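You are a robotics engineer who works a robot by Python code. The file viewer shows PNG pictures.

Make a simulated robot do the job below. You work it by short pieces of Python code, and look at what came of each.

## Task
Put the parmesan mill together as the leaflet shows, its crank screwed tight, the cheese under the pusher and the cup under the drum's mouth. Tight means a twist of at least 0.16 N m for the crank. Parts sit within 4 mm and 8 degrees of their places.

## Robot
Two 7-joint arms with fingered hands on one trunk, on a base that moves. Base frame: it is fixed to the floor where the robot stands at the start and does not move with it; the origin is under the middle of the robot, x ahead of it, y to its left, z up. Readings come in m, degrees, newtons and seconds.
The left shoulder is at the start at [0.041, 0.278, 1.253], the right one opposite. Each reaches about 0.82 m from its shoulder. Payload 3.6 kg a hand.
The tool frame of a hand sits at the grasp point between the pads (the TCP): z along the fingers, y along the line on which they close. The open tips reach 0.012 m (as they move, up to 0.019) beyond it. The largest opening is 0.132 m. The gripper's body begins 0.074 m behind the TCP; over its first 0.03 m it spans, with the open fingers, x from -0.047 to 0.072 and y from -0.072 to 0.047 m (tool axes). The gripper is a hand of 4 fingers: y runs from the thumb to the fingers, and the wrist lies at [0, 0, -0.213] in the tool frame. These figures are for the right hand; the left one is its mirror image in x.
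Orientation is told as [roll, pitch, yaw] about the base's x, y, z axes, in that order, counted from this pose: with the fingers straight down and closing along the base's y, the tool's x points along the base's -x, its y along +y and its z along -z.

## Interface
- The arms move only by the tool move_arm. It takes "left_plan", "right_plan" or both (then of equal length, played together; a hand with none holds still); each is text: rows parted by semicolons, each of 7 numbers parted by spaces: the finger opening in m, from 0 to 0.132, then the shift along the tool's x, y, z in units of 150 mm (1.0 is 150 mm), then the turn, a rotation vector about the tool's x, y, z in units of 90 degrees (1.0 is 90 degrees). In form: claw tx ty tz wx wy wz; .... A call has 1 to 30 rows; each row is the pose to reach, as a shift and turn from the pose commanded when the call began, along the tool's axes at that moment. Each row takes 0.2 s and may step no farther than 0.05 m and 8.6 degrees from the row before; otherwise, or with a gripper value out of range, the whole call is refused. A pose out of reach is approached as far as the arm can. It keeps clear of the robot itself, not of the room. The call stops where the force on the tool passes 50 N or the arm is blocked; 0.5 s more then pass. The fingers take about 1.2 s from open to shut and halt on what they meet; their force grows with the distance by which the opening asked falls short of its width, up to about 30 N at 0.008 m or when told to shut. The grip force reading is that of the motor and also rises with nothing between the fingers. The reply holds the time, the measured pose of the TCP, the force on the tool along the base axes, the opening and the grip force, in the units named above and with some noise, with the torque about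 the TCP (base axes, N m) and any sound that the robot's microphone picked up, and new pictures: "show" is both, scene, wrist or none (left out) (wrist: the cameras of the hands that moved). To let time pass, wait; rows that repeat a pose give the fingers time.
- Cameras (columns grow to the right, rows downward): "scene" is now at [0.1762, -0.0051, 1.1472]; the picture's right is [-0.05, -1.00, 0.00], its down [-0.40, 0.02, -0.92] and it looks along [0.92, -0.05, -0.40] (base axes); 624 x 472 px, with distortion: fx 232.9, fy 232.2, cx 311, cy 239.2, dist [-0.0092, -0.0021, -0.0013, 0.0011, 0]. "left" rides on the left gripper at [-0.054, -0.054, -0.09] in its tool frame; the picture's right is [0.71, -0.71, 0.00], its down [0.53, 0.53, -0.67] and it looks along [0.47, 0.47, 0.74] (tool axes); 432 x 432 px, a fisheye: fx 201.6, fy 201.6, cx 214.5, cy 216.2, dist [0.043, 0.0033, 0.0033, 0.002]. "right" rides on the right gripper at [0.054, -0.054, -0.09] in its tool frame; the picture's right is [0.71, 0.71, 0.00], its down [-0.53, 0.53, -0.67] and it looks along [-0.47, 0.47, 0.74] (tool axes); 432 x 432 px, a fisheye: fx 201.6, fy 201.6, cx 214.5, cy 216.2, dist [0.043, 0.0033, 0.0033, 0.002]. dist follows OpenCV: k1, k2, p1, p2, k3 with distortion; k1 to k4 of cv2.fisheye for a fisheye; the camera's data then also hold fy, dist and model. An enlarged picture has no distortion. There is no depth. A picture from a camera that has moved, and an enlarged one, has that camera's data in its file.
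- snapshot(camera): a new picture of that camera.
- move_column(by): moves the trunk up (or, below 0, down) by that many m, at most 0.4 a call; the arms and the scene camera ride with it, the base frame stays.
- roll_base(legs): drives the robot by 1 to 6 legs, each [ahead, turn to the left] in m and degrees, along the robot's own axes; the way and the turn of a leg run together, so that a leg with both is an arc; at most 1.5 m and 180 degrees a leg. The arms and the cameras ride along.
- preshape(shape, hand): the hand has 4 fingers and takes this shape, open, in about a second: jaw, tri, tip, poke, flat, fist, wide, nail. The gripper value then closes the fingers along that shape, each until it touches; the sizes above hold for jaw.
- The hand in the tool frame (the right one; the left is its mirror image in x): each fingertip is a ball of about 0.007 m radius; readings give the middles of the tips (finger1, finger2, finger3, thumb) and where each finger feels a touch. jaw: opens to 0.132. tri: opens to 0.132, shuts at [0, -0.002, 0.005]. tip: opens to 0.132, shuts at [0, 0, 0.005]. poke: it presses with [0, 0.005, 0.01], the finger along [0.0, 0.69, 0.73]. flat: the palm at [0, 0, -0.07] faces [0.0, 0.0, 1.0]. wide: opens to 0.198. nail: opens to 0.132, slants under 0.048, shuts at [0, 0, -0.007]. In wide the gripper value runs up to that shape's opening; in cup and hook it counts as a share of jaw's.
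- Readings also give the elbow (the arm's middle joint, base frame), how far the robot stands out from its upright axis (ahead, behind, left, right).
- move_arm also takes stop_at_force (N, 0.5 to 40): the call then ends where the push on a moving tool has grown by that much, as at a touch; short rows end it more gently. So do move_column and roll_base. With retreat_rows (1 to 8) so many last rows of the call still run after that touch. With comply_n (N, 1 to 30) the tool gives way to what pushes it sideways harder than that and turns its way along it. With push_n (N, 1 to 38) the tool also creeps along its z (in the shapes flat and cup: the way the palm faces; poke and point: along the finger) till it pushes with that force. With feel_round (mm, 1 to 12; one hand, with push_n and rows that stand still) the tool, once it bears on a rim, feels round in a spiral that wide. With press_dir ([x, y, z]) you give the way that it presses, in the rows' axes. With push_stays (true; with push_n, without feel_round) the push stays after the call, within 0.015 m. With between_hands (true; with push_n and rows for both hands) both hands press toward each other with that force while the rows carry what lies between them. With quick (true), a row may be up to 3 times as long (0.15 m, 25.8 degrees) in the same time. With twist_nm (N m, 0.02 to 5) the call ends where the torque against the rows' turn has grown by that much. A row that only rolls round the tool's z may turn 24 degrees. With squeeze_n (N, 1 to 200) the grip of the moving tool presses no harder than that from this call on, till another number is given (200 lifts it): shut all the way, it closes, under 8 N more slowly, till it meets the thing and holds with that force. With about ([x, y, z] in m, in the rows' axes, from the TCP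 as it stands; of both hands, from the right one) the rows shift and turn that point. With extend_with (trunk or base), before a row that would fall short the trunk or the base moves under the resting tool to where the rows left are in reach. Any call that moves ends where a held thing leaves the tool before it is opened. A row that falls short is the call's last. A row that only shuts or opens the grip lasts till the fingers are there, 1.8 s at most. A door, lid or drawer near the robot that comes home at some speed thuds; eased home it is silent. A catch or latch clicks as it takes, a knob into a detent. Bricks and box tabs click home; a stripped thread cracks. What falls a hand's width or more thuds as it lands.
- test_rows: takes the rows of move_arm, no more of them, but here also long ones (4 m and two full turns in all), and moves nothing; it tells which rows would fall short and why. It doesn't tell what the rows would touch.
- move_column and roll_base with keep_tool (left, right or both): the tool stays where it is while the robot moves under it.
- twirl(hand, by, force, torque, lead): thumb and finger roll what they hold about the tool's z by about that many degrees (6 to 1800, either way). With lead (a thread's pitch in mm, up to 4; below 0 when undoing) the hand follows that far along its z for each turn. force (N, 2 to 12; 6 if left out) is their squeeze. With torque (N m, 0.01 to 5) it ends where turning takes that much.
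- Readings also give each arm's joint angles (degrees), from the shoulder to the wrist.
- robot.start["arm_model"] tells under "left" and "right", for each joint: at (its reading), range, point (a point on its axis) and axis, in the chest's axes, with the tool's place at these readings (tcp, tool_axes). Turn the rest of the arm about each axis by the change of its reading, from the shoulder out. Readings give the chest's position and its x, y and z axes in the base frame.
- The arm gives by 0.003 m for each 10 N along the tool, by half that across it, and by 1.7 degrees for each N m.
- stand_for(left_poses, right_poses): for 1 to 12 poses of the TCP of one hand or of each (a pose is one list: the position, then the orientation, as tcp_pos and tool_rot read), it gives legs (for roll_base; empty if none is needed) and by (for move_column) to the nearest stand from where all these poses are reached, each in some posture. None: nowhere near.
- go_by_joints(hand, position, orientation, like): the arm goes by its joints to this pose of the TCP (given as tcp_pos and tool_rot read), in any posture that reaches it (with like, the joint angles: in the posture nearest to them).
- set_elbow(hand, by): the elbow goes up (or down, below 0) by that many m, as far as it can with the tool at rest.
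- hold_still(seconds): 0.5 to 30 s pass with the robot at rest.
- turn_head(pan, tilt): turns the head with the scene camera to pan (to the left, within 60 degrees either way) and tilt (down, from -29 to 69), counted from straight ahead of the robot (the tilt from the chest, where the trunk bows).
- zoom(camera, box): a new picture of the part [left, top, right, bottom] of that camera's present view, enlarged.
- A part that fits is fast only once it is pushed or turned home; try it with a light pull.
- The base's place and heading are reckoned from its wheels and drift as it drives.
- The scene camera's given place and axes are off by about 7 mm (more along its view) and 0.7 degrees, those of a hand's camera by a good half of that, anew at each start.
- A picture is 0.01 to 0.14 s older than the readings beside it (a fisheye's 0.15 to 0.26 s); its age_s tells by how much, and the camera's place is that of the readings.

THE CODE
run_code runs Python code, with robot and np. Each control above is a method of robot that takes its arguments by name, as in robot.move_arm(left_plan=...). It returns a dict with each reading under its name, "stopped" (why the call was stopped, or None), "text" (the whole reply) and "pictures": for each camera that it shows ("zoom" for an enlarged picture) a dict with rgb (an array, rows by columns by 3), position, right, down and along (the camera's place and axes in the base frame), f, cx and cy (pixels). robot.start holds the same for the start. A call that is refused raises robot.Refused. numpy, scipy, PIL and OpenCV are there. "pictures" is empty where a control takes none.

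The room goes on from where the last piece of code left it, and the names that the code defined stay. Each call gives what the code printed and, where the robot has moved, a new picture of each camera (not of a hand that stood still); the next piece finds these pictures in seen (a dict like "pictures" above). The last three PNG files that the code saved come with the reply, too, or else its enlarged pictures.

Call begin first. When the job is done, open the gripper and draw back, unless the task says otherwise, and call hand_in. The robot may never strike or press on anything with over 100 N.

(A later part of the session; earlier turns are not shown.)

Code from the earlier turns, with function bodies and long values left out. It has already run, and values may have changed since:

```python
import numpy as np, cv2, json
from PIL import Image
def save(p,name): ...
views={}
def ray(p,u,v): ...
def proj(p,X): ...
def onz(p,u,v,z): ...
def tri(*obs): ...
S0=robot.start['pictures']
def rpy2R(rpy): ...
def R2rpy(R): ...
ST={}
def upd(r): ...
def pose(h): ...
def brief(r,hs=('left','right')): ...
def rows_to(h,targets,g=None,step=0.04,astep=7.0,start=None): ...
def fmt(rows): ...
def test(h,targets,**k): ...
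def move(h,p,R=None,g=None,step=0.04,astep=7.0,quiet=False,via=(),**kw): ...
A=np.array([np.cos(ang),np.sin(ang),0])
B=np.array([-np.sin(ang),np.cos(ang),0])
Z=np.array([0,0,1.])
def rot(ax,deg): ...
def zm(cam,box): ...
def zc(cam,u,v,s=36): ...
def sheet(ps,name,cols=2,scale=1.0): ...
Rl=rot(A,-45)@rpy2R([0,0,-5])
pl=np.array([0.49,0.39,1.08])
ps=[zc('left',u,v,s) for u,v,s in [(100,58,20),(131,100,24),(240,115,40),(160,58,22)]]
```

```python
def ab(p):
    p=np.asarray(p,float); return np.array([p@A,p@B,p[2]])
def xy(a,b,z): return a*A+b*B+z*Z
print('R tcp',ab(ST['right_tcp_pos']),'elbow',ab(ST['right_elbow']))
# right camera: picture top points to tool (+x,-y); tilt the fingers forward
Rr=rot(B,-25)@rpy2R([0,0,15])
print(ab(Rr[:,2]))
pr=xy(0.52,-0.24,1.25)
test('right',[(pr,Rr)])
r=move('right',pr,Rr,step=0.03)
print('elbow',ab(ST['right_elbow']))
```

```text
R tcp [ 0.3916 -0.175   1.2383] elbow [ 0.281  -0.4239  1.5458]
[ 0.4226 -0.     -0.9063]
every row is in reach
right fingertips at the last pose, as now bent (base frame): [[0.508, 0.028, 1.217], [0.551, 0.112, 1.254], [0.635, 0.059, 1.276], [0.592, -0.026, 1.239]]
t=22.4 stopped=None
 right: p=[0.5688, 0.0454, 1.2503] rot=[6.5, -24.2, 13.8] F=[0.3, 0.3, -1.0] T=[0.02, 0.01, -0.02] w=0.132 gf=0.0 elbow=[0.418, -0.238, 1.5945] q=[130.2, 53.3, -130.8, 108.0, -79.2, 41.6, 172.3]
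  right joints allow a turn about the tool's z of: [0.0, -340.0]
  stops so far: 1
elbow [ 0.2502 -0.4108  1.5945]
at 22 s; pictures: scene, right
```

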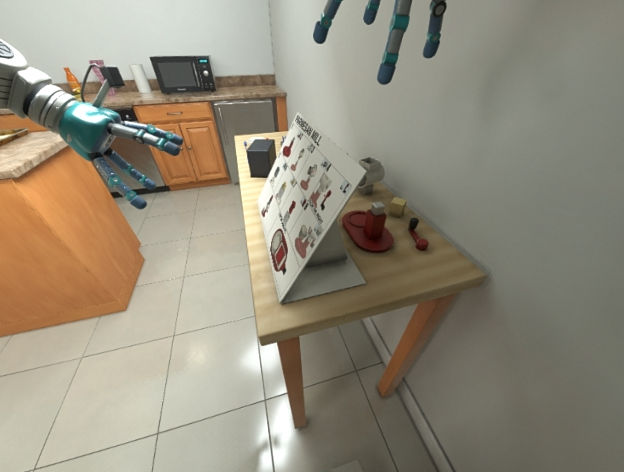

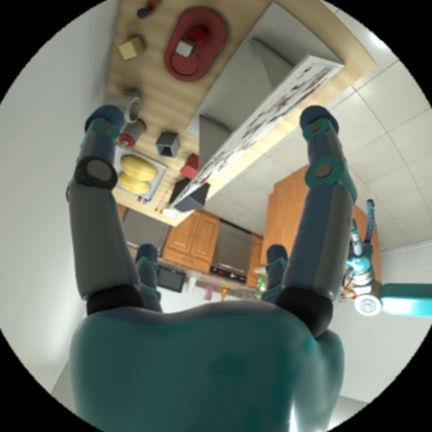

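```python
Rr=rot(B,8)@rpy2R([0,0,35])
pr=xy(0.52,-0.24,1.25)
test('right',[(pr,Rr)])
r=move('right',pr,Rr,step=0.03)
print('elbow',ab(ST['right_elbow']))
views['r1']=robot.snapshot(camera='right')['pictures']['right']
```

```text
every row is in reach
right fingertips at the last pose, as now bent (base frame): [[0.513, -0.002, 1.256], [0.53, 0.098, 1.247], [0.63, 0.08, 1.236], [0.613, -0.021, 1.245]]
t=24.0 stopped=None
 right: p=[0.5707, 0.041, 1.2511] rot=[0.9, 8.2, 35.1] F=[-0.1, -0.1, -0.1] T=[0.07, -0.03, -0.03] w=0.132 gf=0.0 elbow=[0.4525, -0.1876, 1.5274] q=[113.9, 45.4, -115.4, 72.8, -47.2, 80.2, 118.5]
  right joints allow a turn about the tool's z of: [70.0, -300.0]
  stops so far: 1
elbow [ 0.3048 -0.3835  1.5274]
at 24 s; pictures: scene, right
```

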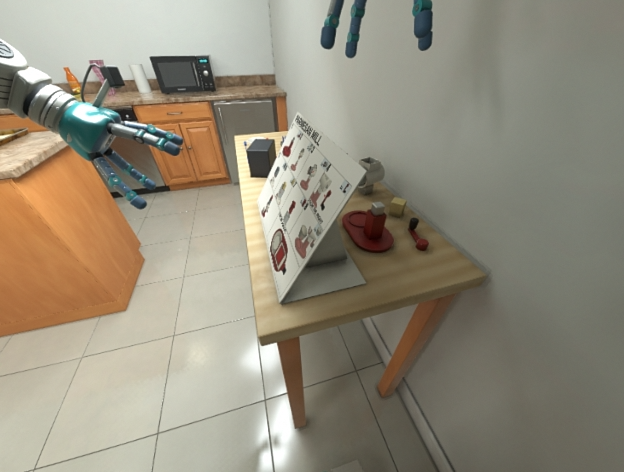

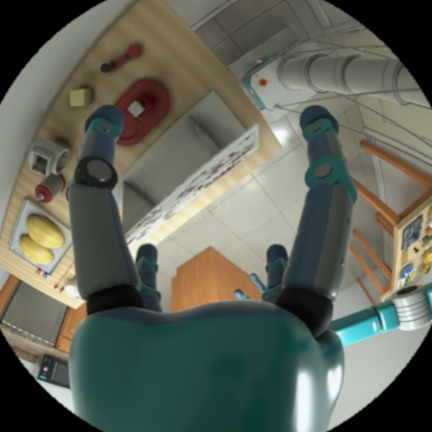

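```python
Rr=rot(B,0)@rpy2R([0,0,0])
pr=xy(0.54,-0.27,1.22)
test('right',[(pr,Rr)])
r=move('right',pr,Rr,step=0.03)
print('elbow',ab(ST['right_elbow']))
views['r2']=robot.snapshot(camera='right')['pictures']['right']
views['r2z']=zm('right',[130,90,250,210])
views['r2z2']=zm('right',[130,170,220,260])
sheet([views['r2z'],views['r2z2']],'a.png',2,1.5)
```

```text
every row is in reach
right fingertips at the last pose, as now bent (base frame): [[0.532, 0.024, 1.215], [0.605, 0.096, 1.215], [0.676, 0.024, 1.215], [0.604, -0.049, 1.215]]
t=26.4 stopped=None
 right: p=[0.6029, 0.0233, 1.2209] rot=[0.2, -0.2, -0.1] F=[0.0, 0.5, -0.8] T=[0.02, 0.0, 0.0] w=0.132 gf=0.0 elbow=[0.4542, -0.2061, 1.5337] q=[115.4, 47.9, -123.7, 78.2, -49.4, 65.9, 151.9]
  right joints allow a turn about the tool's z of: [30.0, -330.0]
  stops so far: 1
elbow [ 0.2973 -0.4005  1.5337]
at 26 s; pictures: scene, right, a.png
```

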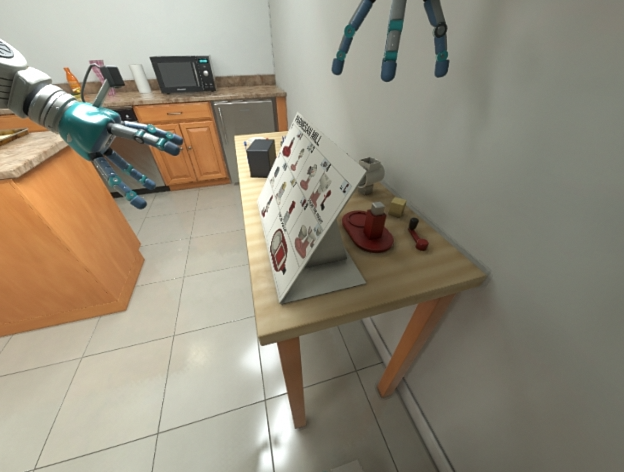

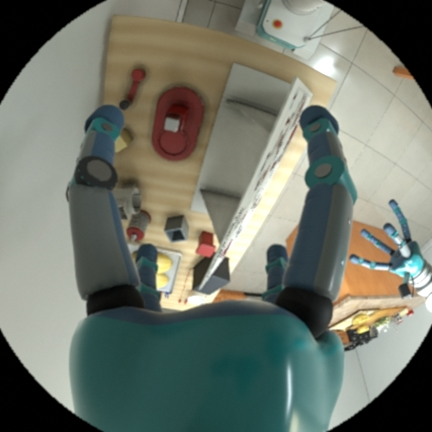

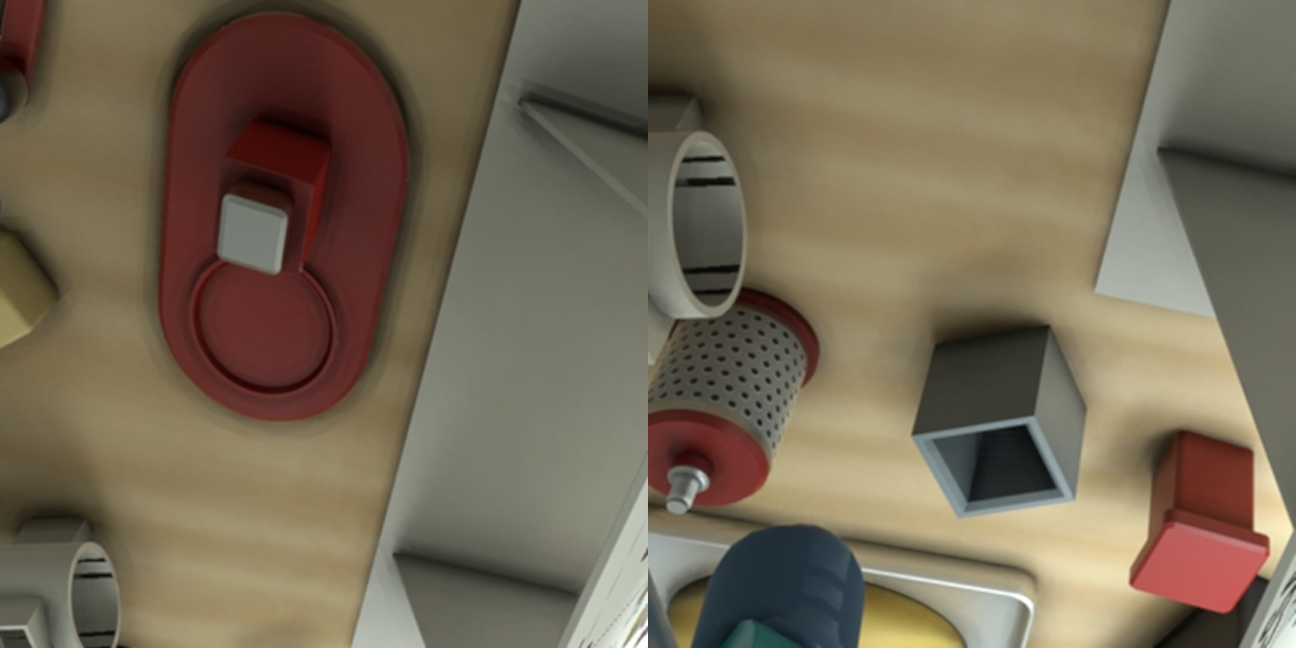

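```python
p=views['r2']; zt=0.833
for n,(u,v,z) in dict(post=(173,123,zt+0.10),ring=(174,144,zt+0.012),hub=(138,75,zt+0.018),knob=(124,104,zt+0.035),cheese=(121,143,zt+0.02),drum=(135,236,zt+0.07),hopper=(177,234,zt+0.055),pusher=(206,250,zt+0.06),cFR=(113,14,zt),cFL=(336,80,zt),st1=(234,64,zt),st2=(192,210,zt)).items():
    print(n,ab(onz(p,u,v,z)))
q=views['r1']
print('post',ab(tri((p,173,123),(q,135,108))[0]),'housing neck',ab(onz(q,39,159,zt+0.1)))
print('leaf top near',ab(tri((p,311,93),(q,258,126),(views['b'],366,170))[0]))
print('leaf top far',ab(tri((p,198,291),(views['b'],298,112))[0]))
ps=[zc('scene',262,155,30),zm('right',[150,240,250,320]),zm('right',[195,170,275,270])]
sheet(ps,'a.png',3,1.0)
```

```text
post [ 0.5911 -0.3392  0.933 ]
ring [ 0.6721 -0.338   0.845 ]
hub [ 0.524  -0.4465  0.851 ]
knob [ 0.5898 -0.4646  0.868 ]
cheese [ 0.6941 -0.4716  0.853 ]
drum [ 0.9742 -0.4102  0.903 ]
hopper [ 0.9406 -0.2797  0.888 ]
pusher [ 0.9858 -0.1746  0.893 ]
cFR [ 0.3975 -0.533   0.833 ]
cFL [ 0.3943 -0.0203  0.833 ]
st1 [ 0.4558 -0.2541  0.833 ]
st2 [ 0.8785 -0.249   0.833 ]
post [ 0.603  -0.3449  0.8954] housing neck [ 0.8429 -0.4537  0.933 ]
leaf top near [ 0.4558 -0.2057  1.1062]
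leaf top far [ 0.9008 -0.2091  1.0915]
at 26 s; pictures: a.png
```

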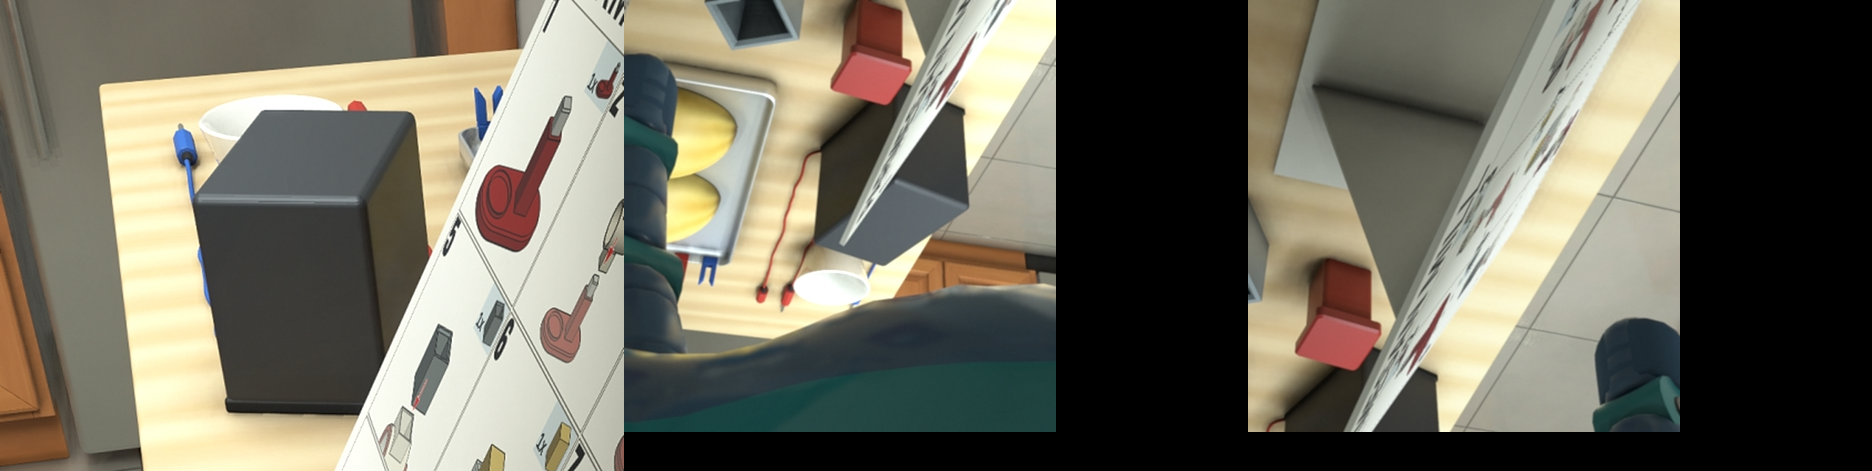

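```python
v=views[(0,65)]
print('button',tri((v,326,337),(S0['right'],265,66),(S0['left'],296,86)))
sheet([v],'a.png',1,2.0)
sheet([S0['left'],S0['right']],'b.png',2,2.0)
r=upd(robot.turn_head(pan=0,tilt=69)); views['down']=r['pictures']['scene']
z=zm('scene',[200,280,440,461]); views['downz']=z
save(z,'c.png')
```

```text
button (array([ 0.1742, -0.0534,  0.2287]), [0.0056, 0.0034, 0.0058])
at 28 s; pictures: scene, a.png, b.png, c.png
```

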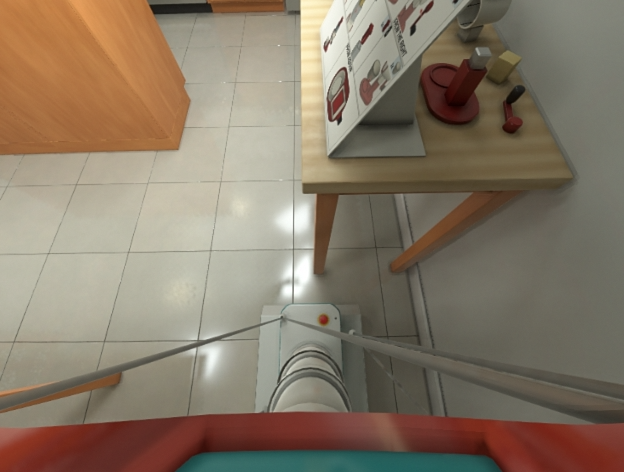

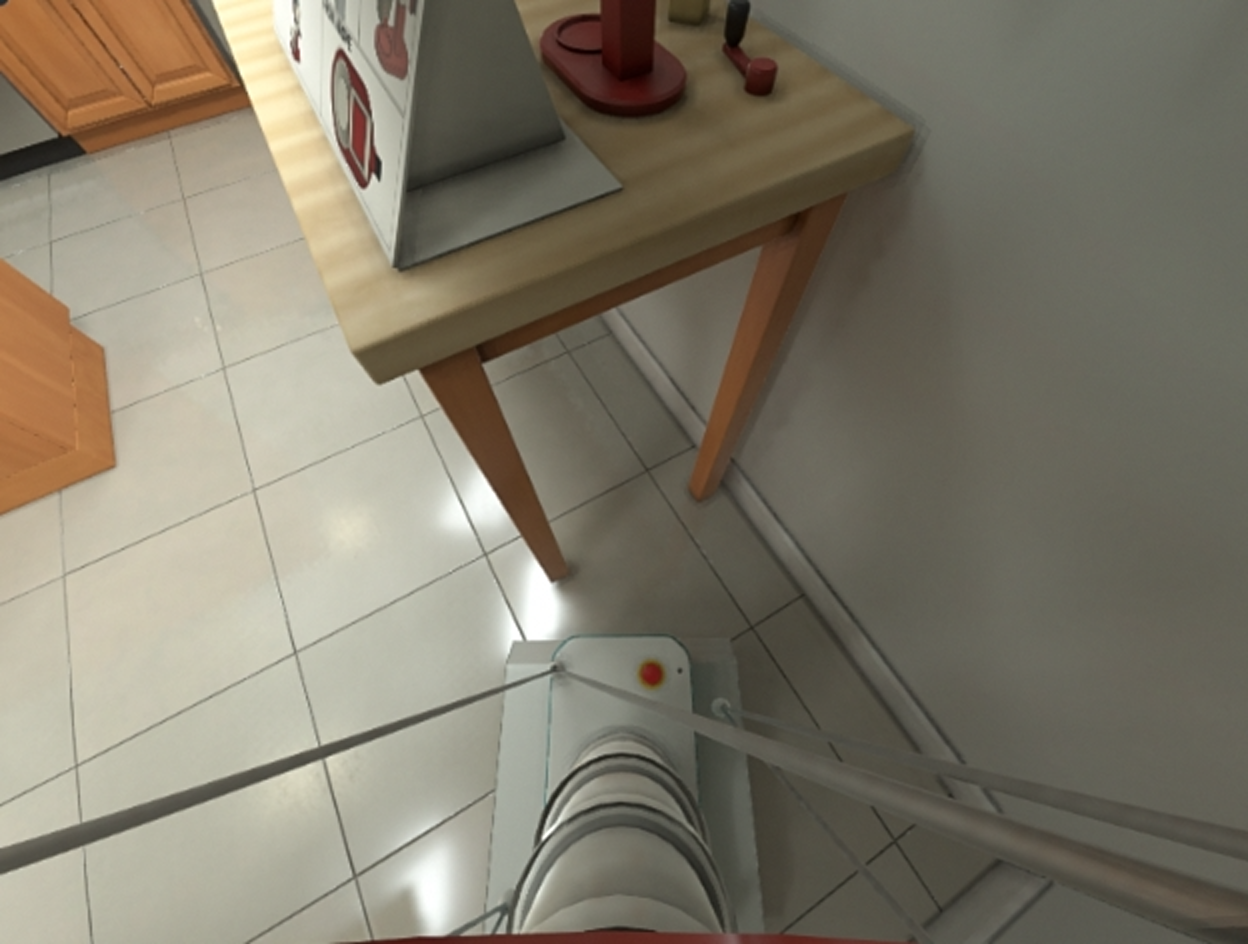

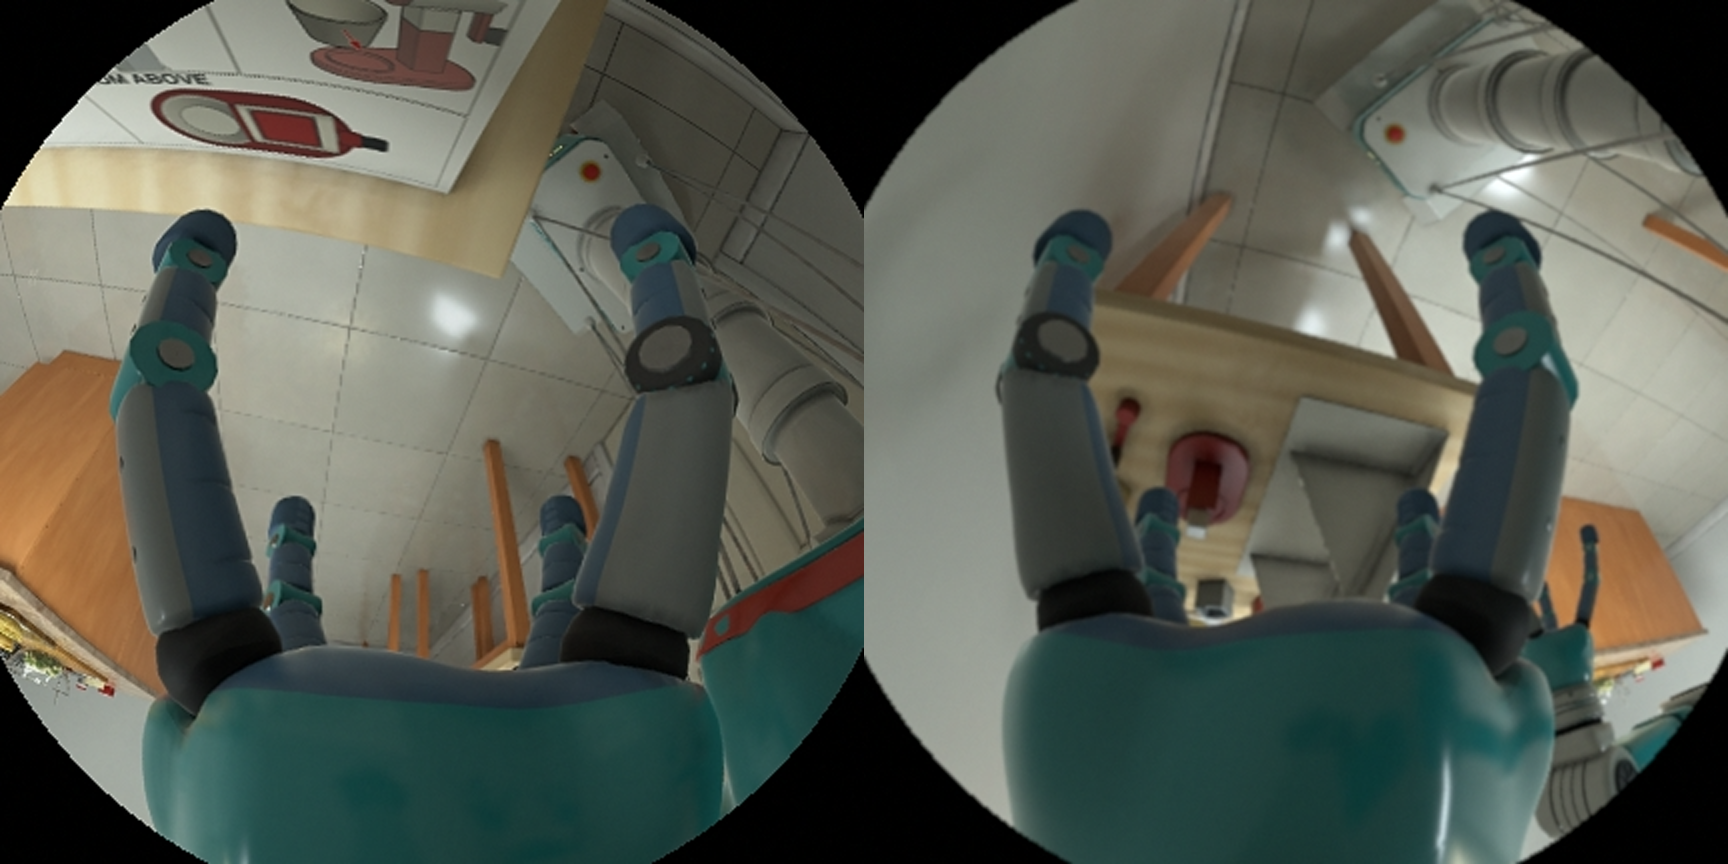

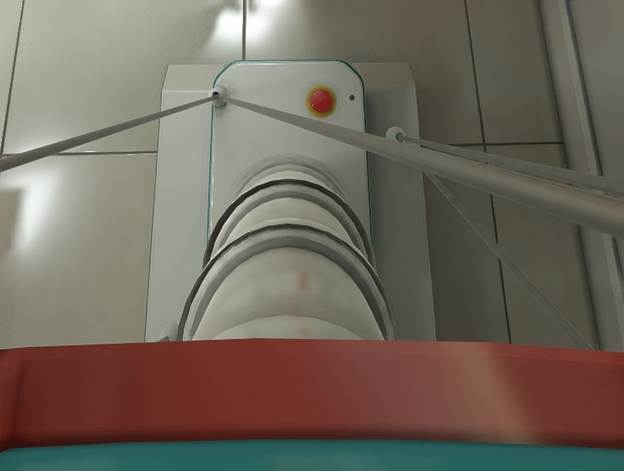

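```python
v=views[(0,65)]; d=views['down']
for z in (0.05,0.1,0.15,0.23):
    print(z,onz(v,256,320,z),onz(v,365,320,z),onz(v,283,317,z))
print('FR skirt',tri((v,365,320),(S0['right'],(1316-864)/2,103/2),(S0['left'],300,50)))
print('rod foot',tri((v,279,335),(S0['right'],(1435-864)/2,189/2),(S0['left'],268,107)))
print('legs',ab(onz(d,320,274,0)),ab(onz(d,394,273,0)))
print('wall base',ab(onz(d,395,195,0)),ab(onz(d,432,400,0)),ab(onz(d,404,195,0.08)))
print('island',ab(onz(d,180,149,0)),ab(onz(d,190,100,0)),ab(onz(d,0,154,0)))
print('left leg',ab(onz(d,121,376,0)))
print('cabinets',ab(onz(d,235,13,0)))
print('table',[ab(onz(d,u,vv,0.833)) for u,vv in [(303,183),(572,176),(301,5)]])
b_=views['b']; print('far end',ab(onz(b_,236,136,0.833)))
# arm model
AM=robot.start['arm_model']
def fk(h,q,full=False):
    m=AM[h]; T=np.eye(4); pts=[]; axs=[]
    for i in range(7):
        ax=np.array(m['axis'][i]); ax=ax/np.linalg.norm(ax); pt=np.array(m['point'][i])
        pts.append(T[:3,:3]@pt+T[:3,3]); axs.append(T[:3,:3]@ax)
        th=np.radians(q[i]-m['at'][i]); K=np.array([[0,-ax[2],ax[1]],[ax[2],0,-ax[0]],[-ax[1],ax[0],0]])
        R=np.eye(3)+np.sin(th)*K+(1-np.cos(th))*K@K
        E=np.eye(4);E[:3,:3]=R;E[:3,3]=pt-R@pt; T=T@E
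    p=T[:3,:3]@np.array(m['tcp'])+T[:3,3]; R=T[:3,:3]@np.array(m['tool_axes']).T
    return (p,R,np.array(pts),np.array(axs)) if full else (p,R)
def chest(): return np.array(ST['chest position']),np.array(ST['chest axes']).T
c,C=chest()
for h in('left','right'):
    p,R,pts,_=fk(h,ST[h+'_joint angles'],True)
    print(h,c+C@p,ST[h+'_tcp_pos'],R2rpy(C@R),ST[h+'_tool_rot'],c+C@pts[3],ST[h+'_elbow'])
print(ST['chest axes'],ST['robot x, y, heading'])
```

```text
0.05 [0.2416 0.2327 0.05  ] [ 0.242  -0.2278  0.05  ] [0.254  0.1191 0.05  ]
0.1 [0.2367 0.2215 0.1   ] [ 0.2371 -0.2168  0.1   ] [0.2485 0.1133 0.1   ]
0.15 [0.2318 0.2102 0.15  ] [ 0.2322 -0.2058  0.15  ] [0.243  0.1076 0.15  ]
0.23 [0.2239 0.1923 0.23  ] [ 0.2243 -0.1882  0.23  ] [0.2342 0.0984 0.23  ]
FR skirt (array([ 0.2473, -0.2197,  0.0648]), [0.0083, 0.0083, 0.0087])
rod foot (array([0.1826, 0.1043, 0.2405]), [0.0085, 0.0062, 0.0076])
legs [ 0.4041 -0.0729  0.    ] [ 0.4074 -0.4619  0.    ]
wall base [ 0.8827 -0.5306  0.    ] [-0.1648 -0.5556  0.    ] [ 0.8329 -0.5474  0.08  ]
island [1.2398 0.8312 0.    ] [1.6915 0.8499 0.    ] [1.2176 2.0533 0.    ]
left leg [-0.0701  0.847   0.    ]
cabinets [2.7972 0.6527 0.    ]
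table [array([ 0.3935, -0.0105,  0.833 ]), array([ 0.4082, -0.532 ,  0.833 ]), array([0.9953, 0.0009, 0.833 ])]
far end [1.6522 0.0016 0.833 ]
left [0.4879 0.3879 1.0804] [0.4898, 0.3886, 1.0794] [-39.6514 -23.2367   3.0326] [-39.7, -23.2, 3.1] [0.1463 0.4258 1.2766] [0.1452, 0.4262, 1.2772]
right [0.6036 0.0235 1.2217] [0.6031, 0.023, 1.2207] [ 0.2868 -0.3143 -0.1492] [0.2, -0.2, 0.0] [ 0.4544 -0.206   1.5329] [0.4542, -0.2061, 1.5337]
[[0.8769, 0.4807, -0.0015], [-0.4807, 0.8769, 0.0], [0.0013, 0.0007, 1.0]] [0.0135, -0.0194, 28.7]
at 28 s; pictures: none, as the robot has not moved
```

```python
import time
r=move('left',xy(0.42,0.2,1.2),rpy2R([0,0,20]))
r=upd(robot.turn_head(pan=30,tilt=10))
ims=[]
for sh in ['tri','tip','nail','poke','fist','flat','wide','jaw']:
    r=upd(robot.preshape(shape=sh,hand='left'))
    print(sh,'open',r['left_gripper_width'],r['left_fingertips'])
    if sh in('tri','tip','nail','jaw'):
        r=upd(robot.move_arm(left_plan='0.03 0 0 0 0 0 0'))
        print(sh,'0.03',r['left_gripper_width'],r['left_fingertips'])
    s=robot.snapshot(camera='scene')['pictures']['scene']
    u,v_=proj(s,ST['left_tcp_pos'])
    ims.append(zc('scene',u,max(v_-30,101),100))
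r=upd(robot.move_arm(left_plan='0.132 0 0 0 0 0 0'))
sheet(ims,'a.png',3,0.8)
```

```text
t=30.3 stopped=None
 left: p=[0.2689, 0.3779, 1.1993] rot=[-0.1, 0.1, 20.3] F=[-0.8, -0.8, -0.2] T=[0.02, 0.01, 0.02] w=0.1321 gf=0.0 elbow=[0.0242, 0.5338, 1.3793] q=[72.9, 59.7, -58.9, 112.7, -87.6, 96.6, -30.9]
  left joints allow a turn about the tool's z of: [140.0, -200.0]
  stops so far: 1
tri open 0.1321 [[-0.0727, -0.0004, 0.0054], [0.0002, 0.0722, 0.0047], [0.0729, -0.0003, 0.0055], [0.0003, -0.0726, 0.0046]]
tri 0.03 0.0294 [[-0.0182, 0.0, 0.0039], [0.0004, 0.0174, 0.0035], [0.0165, 0.0003, 0.004], [-0.0001, -0.0198, 0.0047]]
tip open 0.1266 [[-0.0878, -0.0004, -0.0031], [-0.0005, 0.0707, 0.0052], [0.0878, -0.0002, -0.0035], [0.0001, -0.072, 0.0056]]
tip 0.03 0.0304 [[-0.0931, 0.0003, -0.0072], [-0.0001, 0.0199, 0.005], [0.0953, 0.0004, -0.0084], [-0.0004, -0.0217, 0.0053]]
nail open 0.1311 [[-0.0925, 0.0, -0.0061], [0.0, 0.0713, 0.0057], [0.0952, -0.0006, -0.0087], [0.0001, -0.072, 0.0057]]
nail 0.03 0.0305 [[-0.091, 0.0002, -0.0032], [0.0001, 0.0217, -0.006], [0.0952, -0.0006, -0.0087], [0.0004, -0.0215, -0.0065]]
poke open 0.0002 [[-0.0182, 0.0002, -0.0252], [-0.0002, 0.0179, -0.0255], [0.0182, 0.0004, -0.0262], [-0.0001, 0.0024, 0.0042]]
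fist open 0.0002 [[-0.0031, 0.0004, -0.0033], [-0.0003, 0.0069, 0.0006], [0.0025, -0.0003, -0.0043], [-0.0004, 0.0077, -0.0126]]
flat open 0.1262 [[-0.016, -0.0004, 0.0111], [0.0002, 0.0274, 0.0136], [0.0157, 0.0007, 0.011], [0.0002, 0.0228, -0.0071]]
wide open 0.1931 [[-0.102, 0.0001, -0.015], [0.0, 0.1018, -0.0155], [0.1012, -0.0001, -0.0142], [0.0, -0.099, -0.0124]]
jaw open 0.1318 [[-0.0735, 0.0, 0.0043], [-0.0003, 0.0751, 0.0043], [0.0724, 0.0009, 0.0059], [-0.0003, -0.0727, 0.0062]]
jaw 0.03 0.0305 [[-0.0215, -0.0004, 0.0053], [0.0004, 0.0207, 0.0048], [0.0215, -0.0003, 0.0052], [-0.0004, -0.0222, 0.005]]
at 52 s; pictures: scene, left, a.png
```

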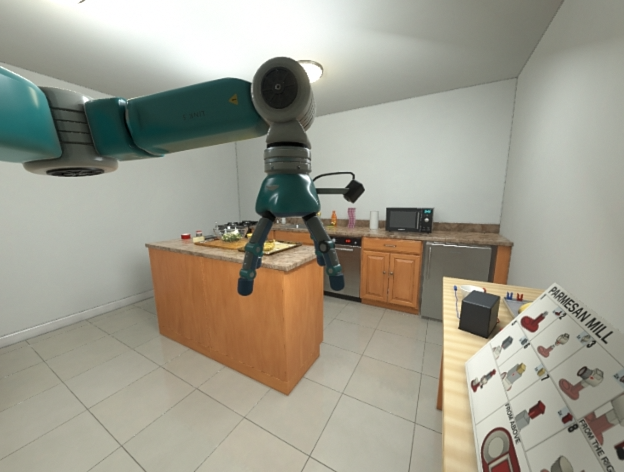

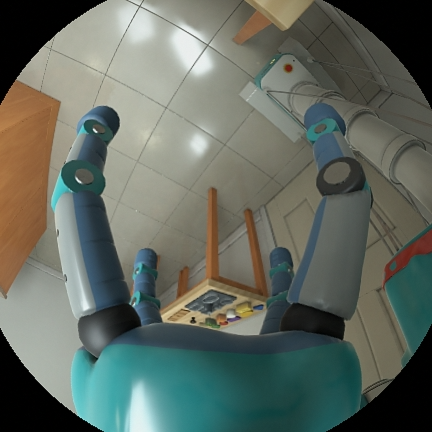

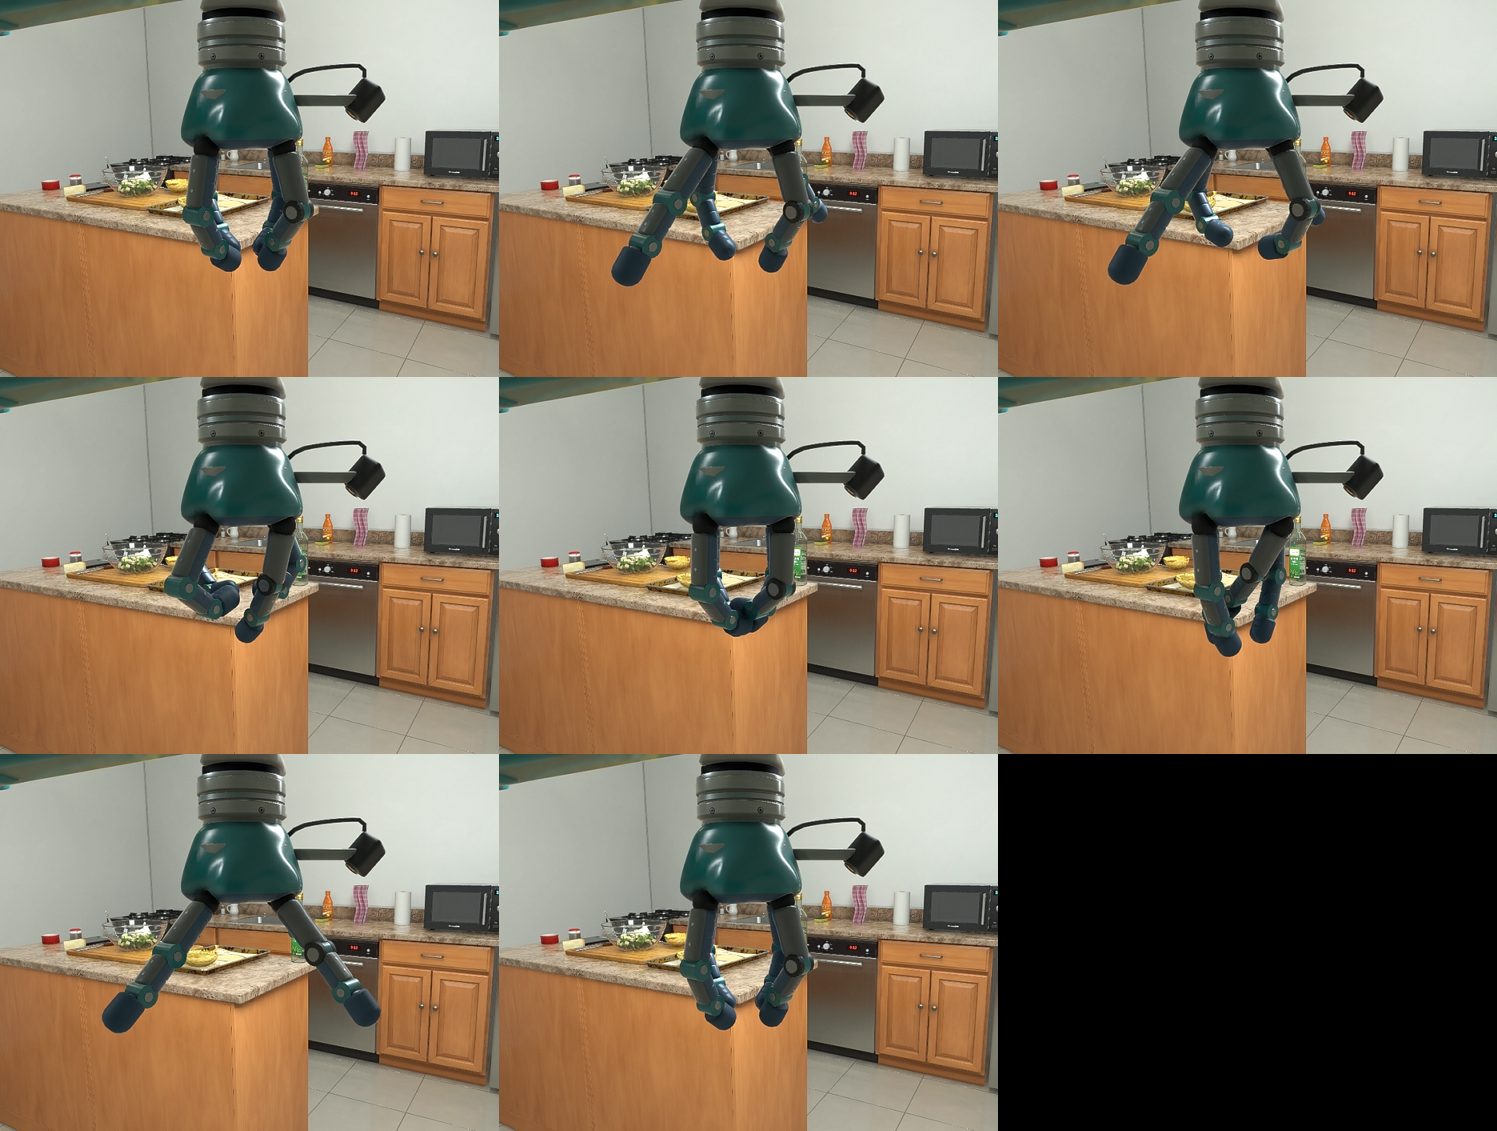

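```python
v=views[(0,65)]
print('back corner',ab(onz(v,500,432,0)),ab(onz(v,525,440,0.08)),ab(onz(v,465,460,0)))
lp=seen['left']
print('door base',[ab(onz(lp,u,vv,0)) for u,vv in [(262,207),(330,128),(372,100),(240,228)]])
print('other table legs',[ab(onz(lp,u,vv,0)) for u,vv in [(212,187),(248,209),(185,267)]])
r=move('right',xy(0.40,-0.22,1.25),rpy2R([0,0,29]))
print(ab(ST['right_elbow']))
sheet([lp],'a.png',1,2)
```

```text
back corner [-0.4817 -0.5421  0.    ] [-0.4972 -0.5654  0.08  ] [-0.4776 -0.3686  0.    ]
door base [array([-0.4886,  0.7521,  0.    ]), array([-0.3886, -0.0661,  0.    ]), array([-0.4699, -0.4499,  0.    ]), array([-0.5016,  1.0508,  0.    ])]
other table legs [array([-0.0342,  0.8401,  0.    ]), array([-0.4069,  0.8396,  0.    ]), array([-0.4175,  1.9028,  0.    ])]
t=54.0 stopped=None
 right: p=[0.455, 0.0036, 1.249] rot=[-0.3, 0.0, 29.0] F=[0.3, -0.5, 0.3] T=[0.03, 0.0, -0.03] w=0.132 gf=0.0 elbow=[0.4178, -0.2544, 1.5928] q=[129.2, 56.8, -121.4, 113.8, -55.5, 60.5, 148.9]
  right joints allow a turn about the tool's z of: [40.0, -330.0]
  stops so far: 1
[ 0.2421 -0.4251  1.5928]
at 54 s; pictures: scene, right, a.png
```

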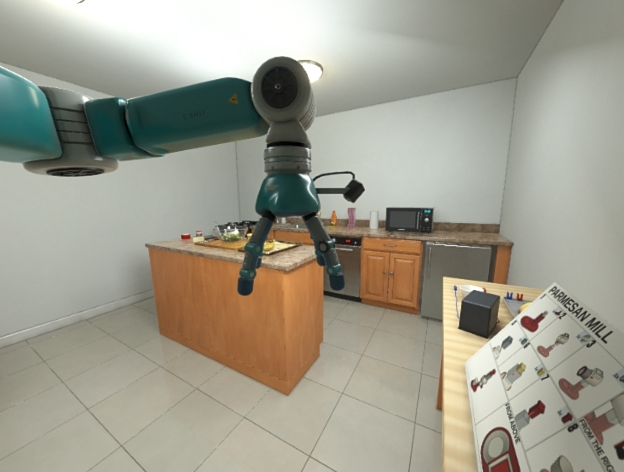

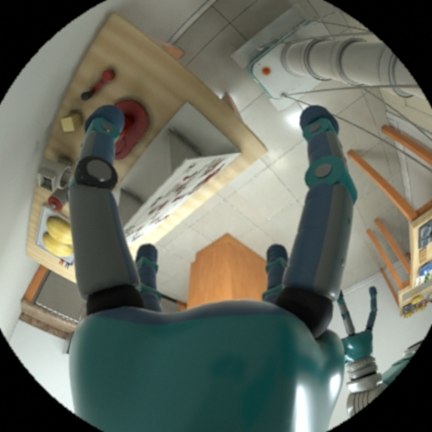

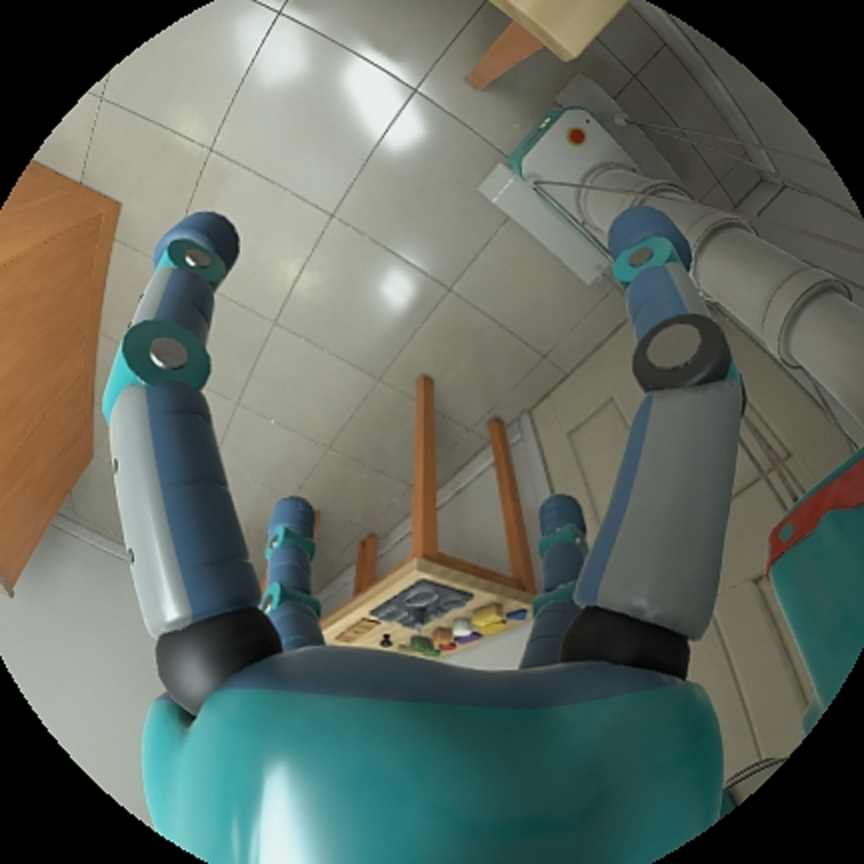

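```python
def base_ab():
    x,y,h=ST['robot x, y, heading']; return (*np.round(ab([x,y,0])[:2],3),round(h-29,1))
def roll(legs,**k):
    r=upd(robot.roll_base(legs=legs,**k)); brief(r,()); print('base',base_ab()); return r
upd(robot.turn_head(pan=-30,tilt=50))
r=roll([[0,62],[0.55,0],[0,-62]])
```

```text
t=64.8 stopped=None
  stops so far: 1
base (np.float64(0.247), np.float64(0.484), 0.7)
at 65 s; pictures: scene, right, left
```

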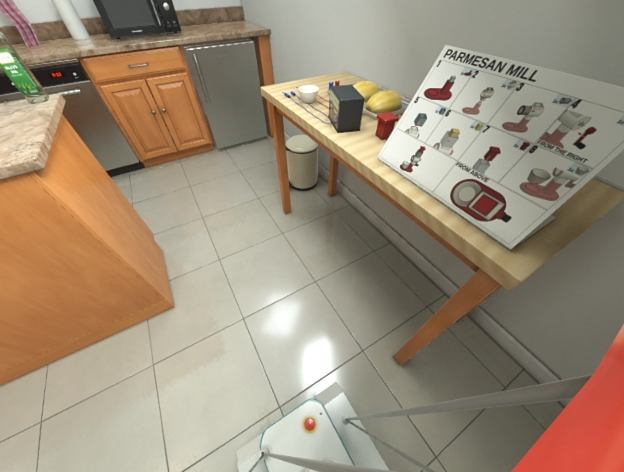

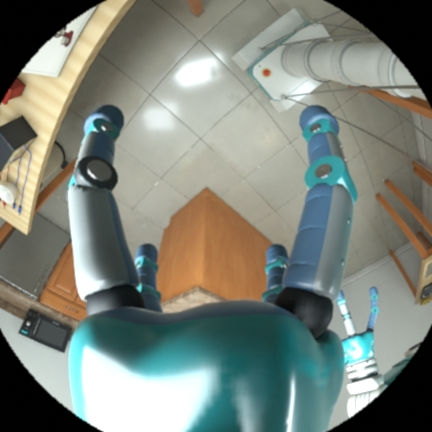

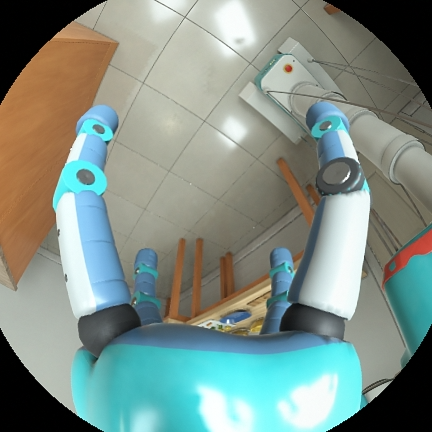

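```python
s=seen['scene']
print('corner',ab(onz(s,521,281,0.833)),'far',ab(onz(s,261,88,0.833)),'leg',ab(onz(s,400,364,0)),ab(onz(s,287,213,0)),'bin',ab(onz(s,303,191,0)),'cup',ab(onz(s,309,101,0.835)),'island',ab(onz(s,174,306,0)),ab(onz(s,47,168,0.92)))
r=roll([[0.45,0],[0,-90]])
r=upd(robot.turn_head(pan=0,tilt=40))
```

```text
corner [ 0.3917 -0.0194  0.833 ] far [1.6559 0.0181 0.833 ] leg [ 0.4073 -0.0472  0.    ] [ 1.6112 -0.0309  0.    ] bin [ 1.7855 -0.2623  0.    ] cup [ 1.3855 -0.1025  0.835 ] island [1.2439 0.8444 0.    ] [1.124  0.7593 0.92  ]
t=72.1 stopped=None
  stops so far: 1
base (np.float64(0.774), np.float64(0.49), -89.6)
at 73 s; pictures: scene, right, left
```

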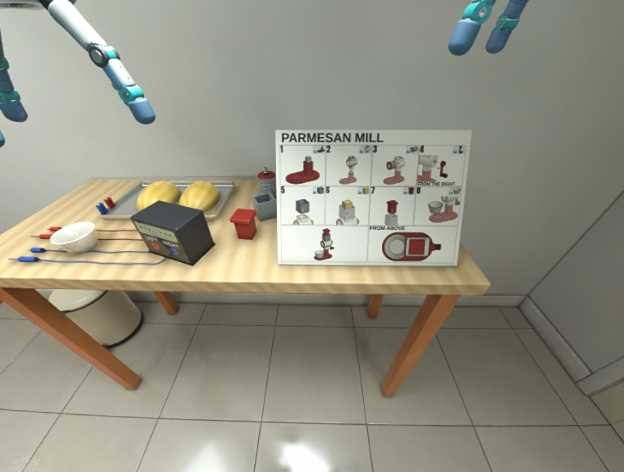

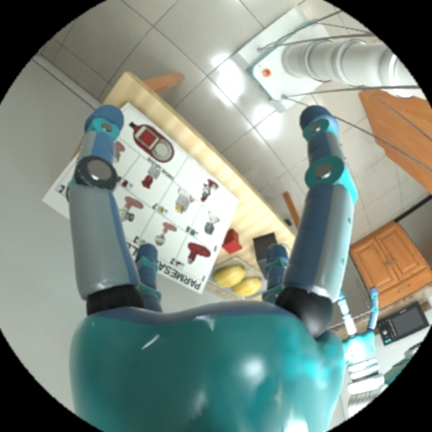

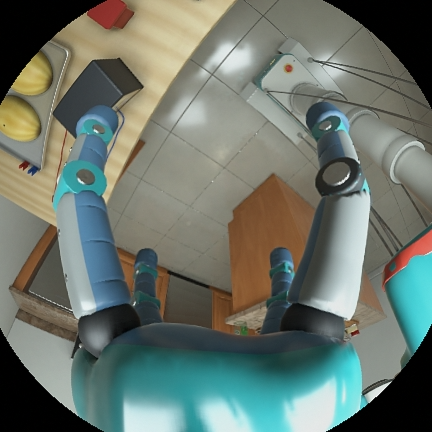

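```python
views['front']=seen['scene']
ps=[zc('scene',72,240,32),zc('scene',256,205,40)]
sheet(ps,'a.png',2,1.3)
ps=[zc('scene',325,168,36),zc('scene',422,168,36),zc('scene',325,225,42),zc('scene',415,225,42)]
sheet(ps,'b.png',2,1.4)
```

```text
at 73 s; pictures: a.png, b.png
```

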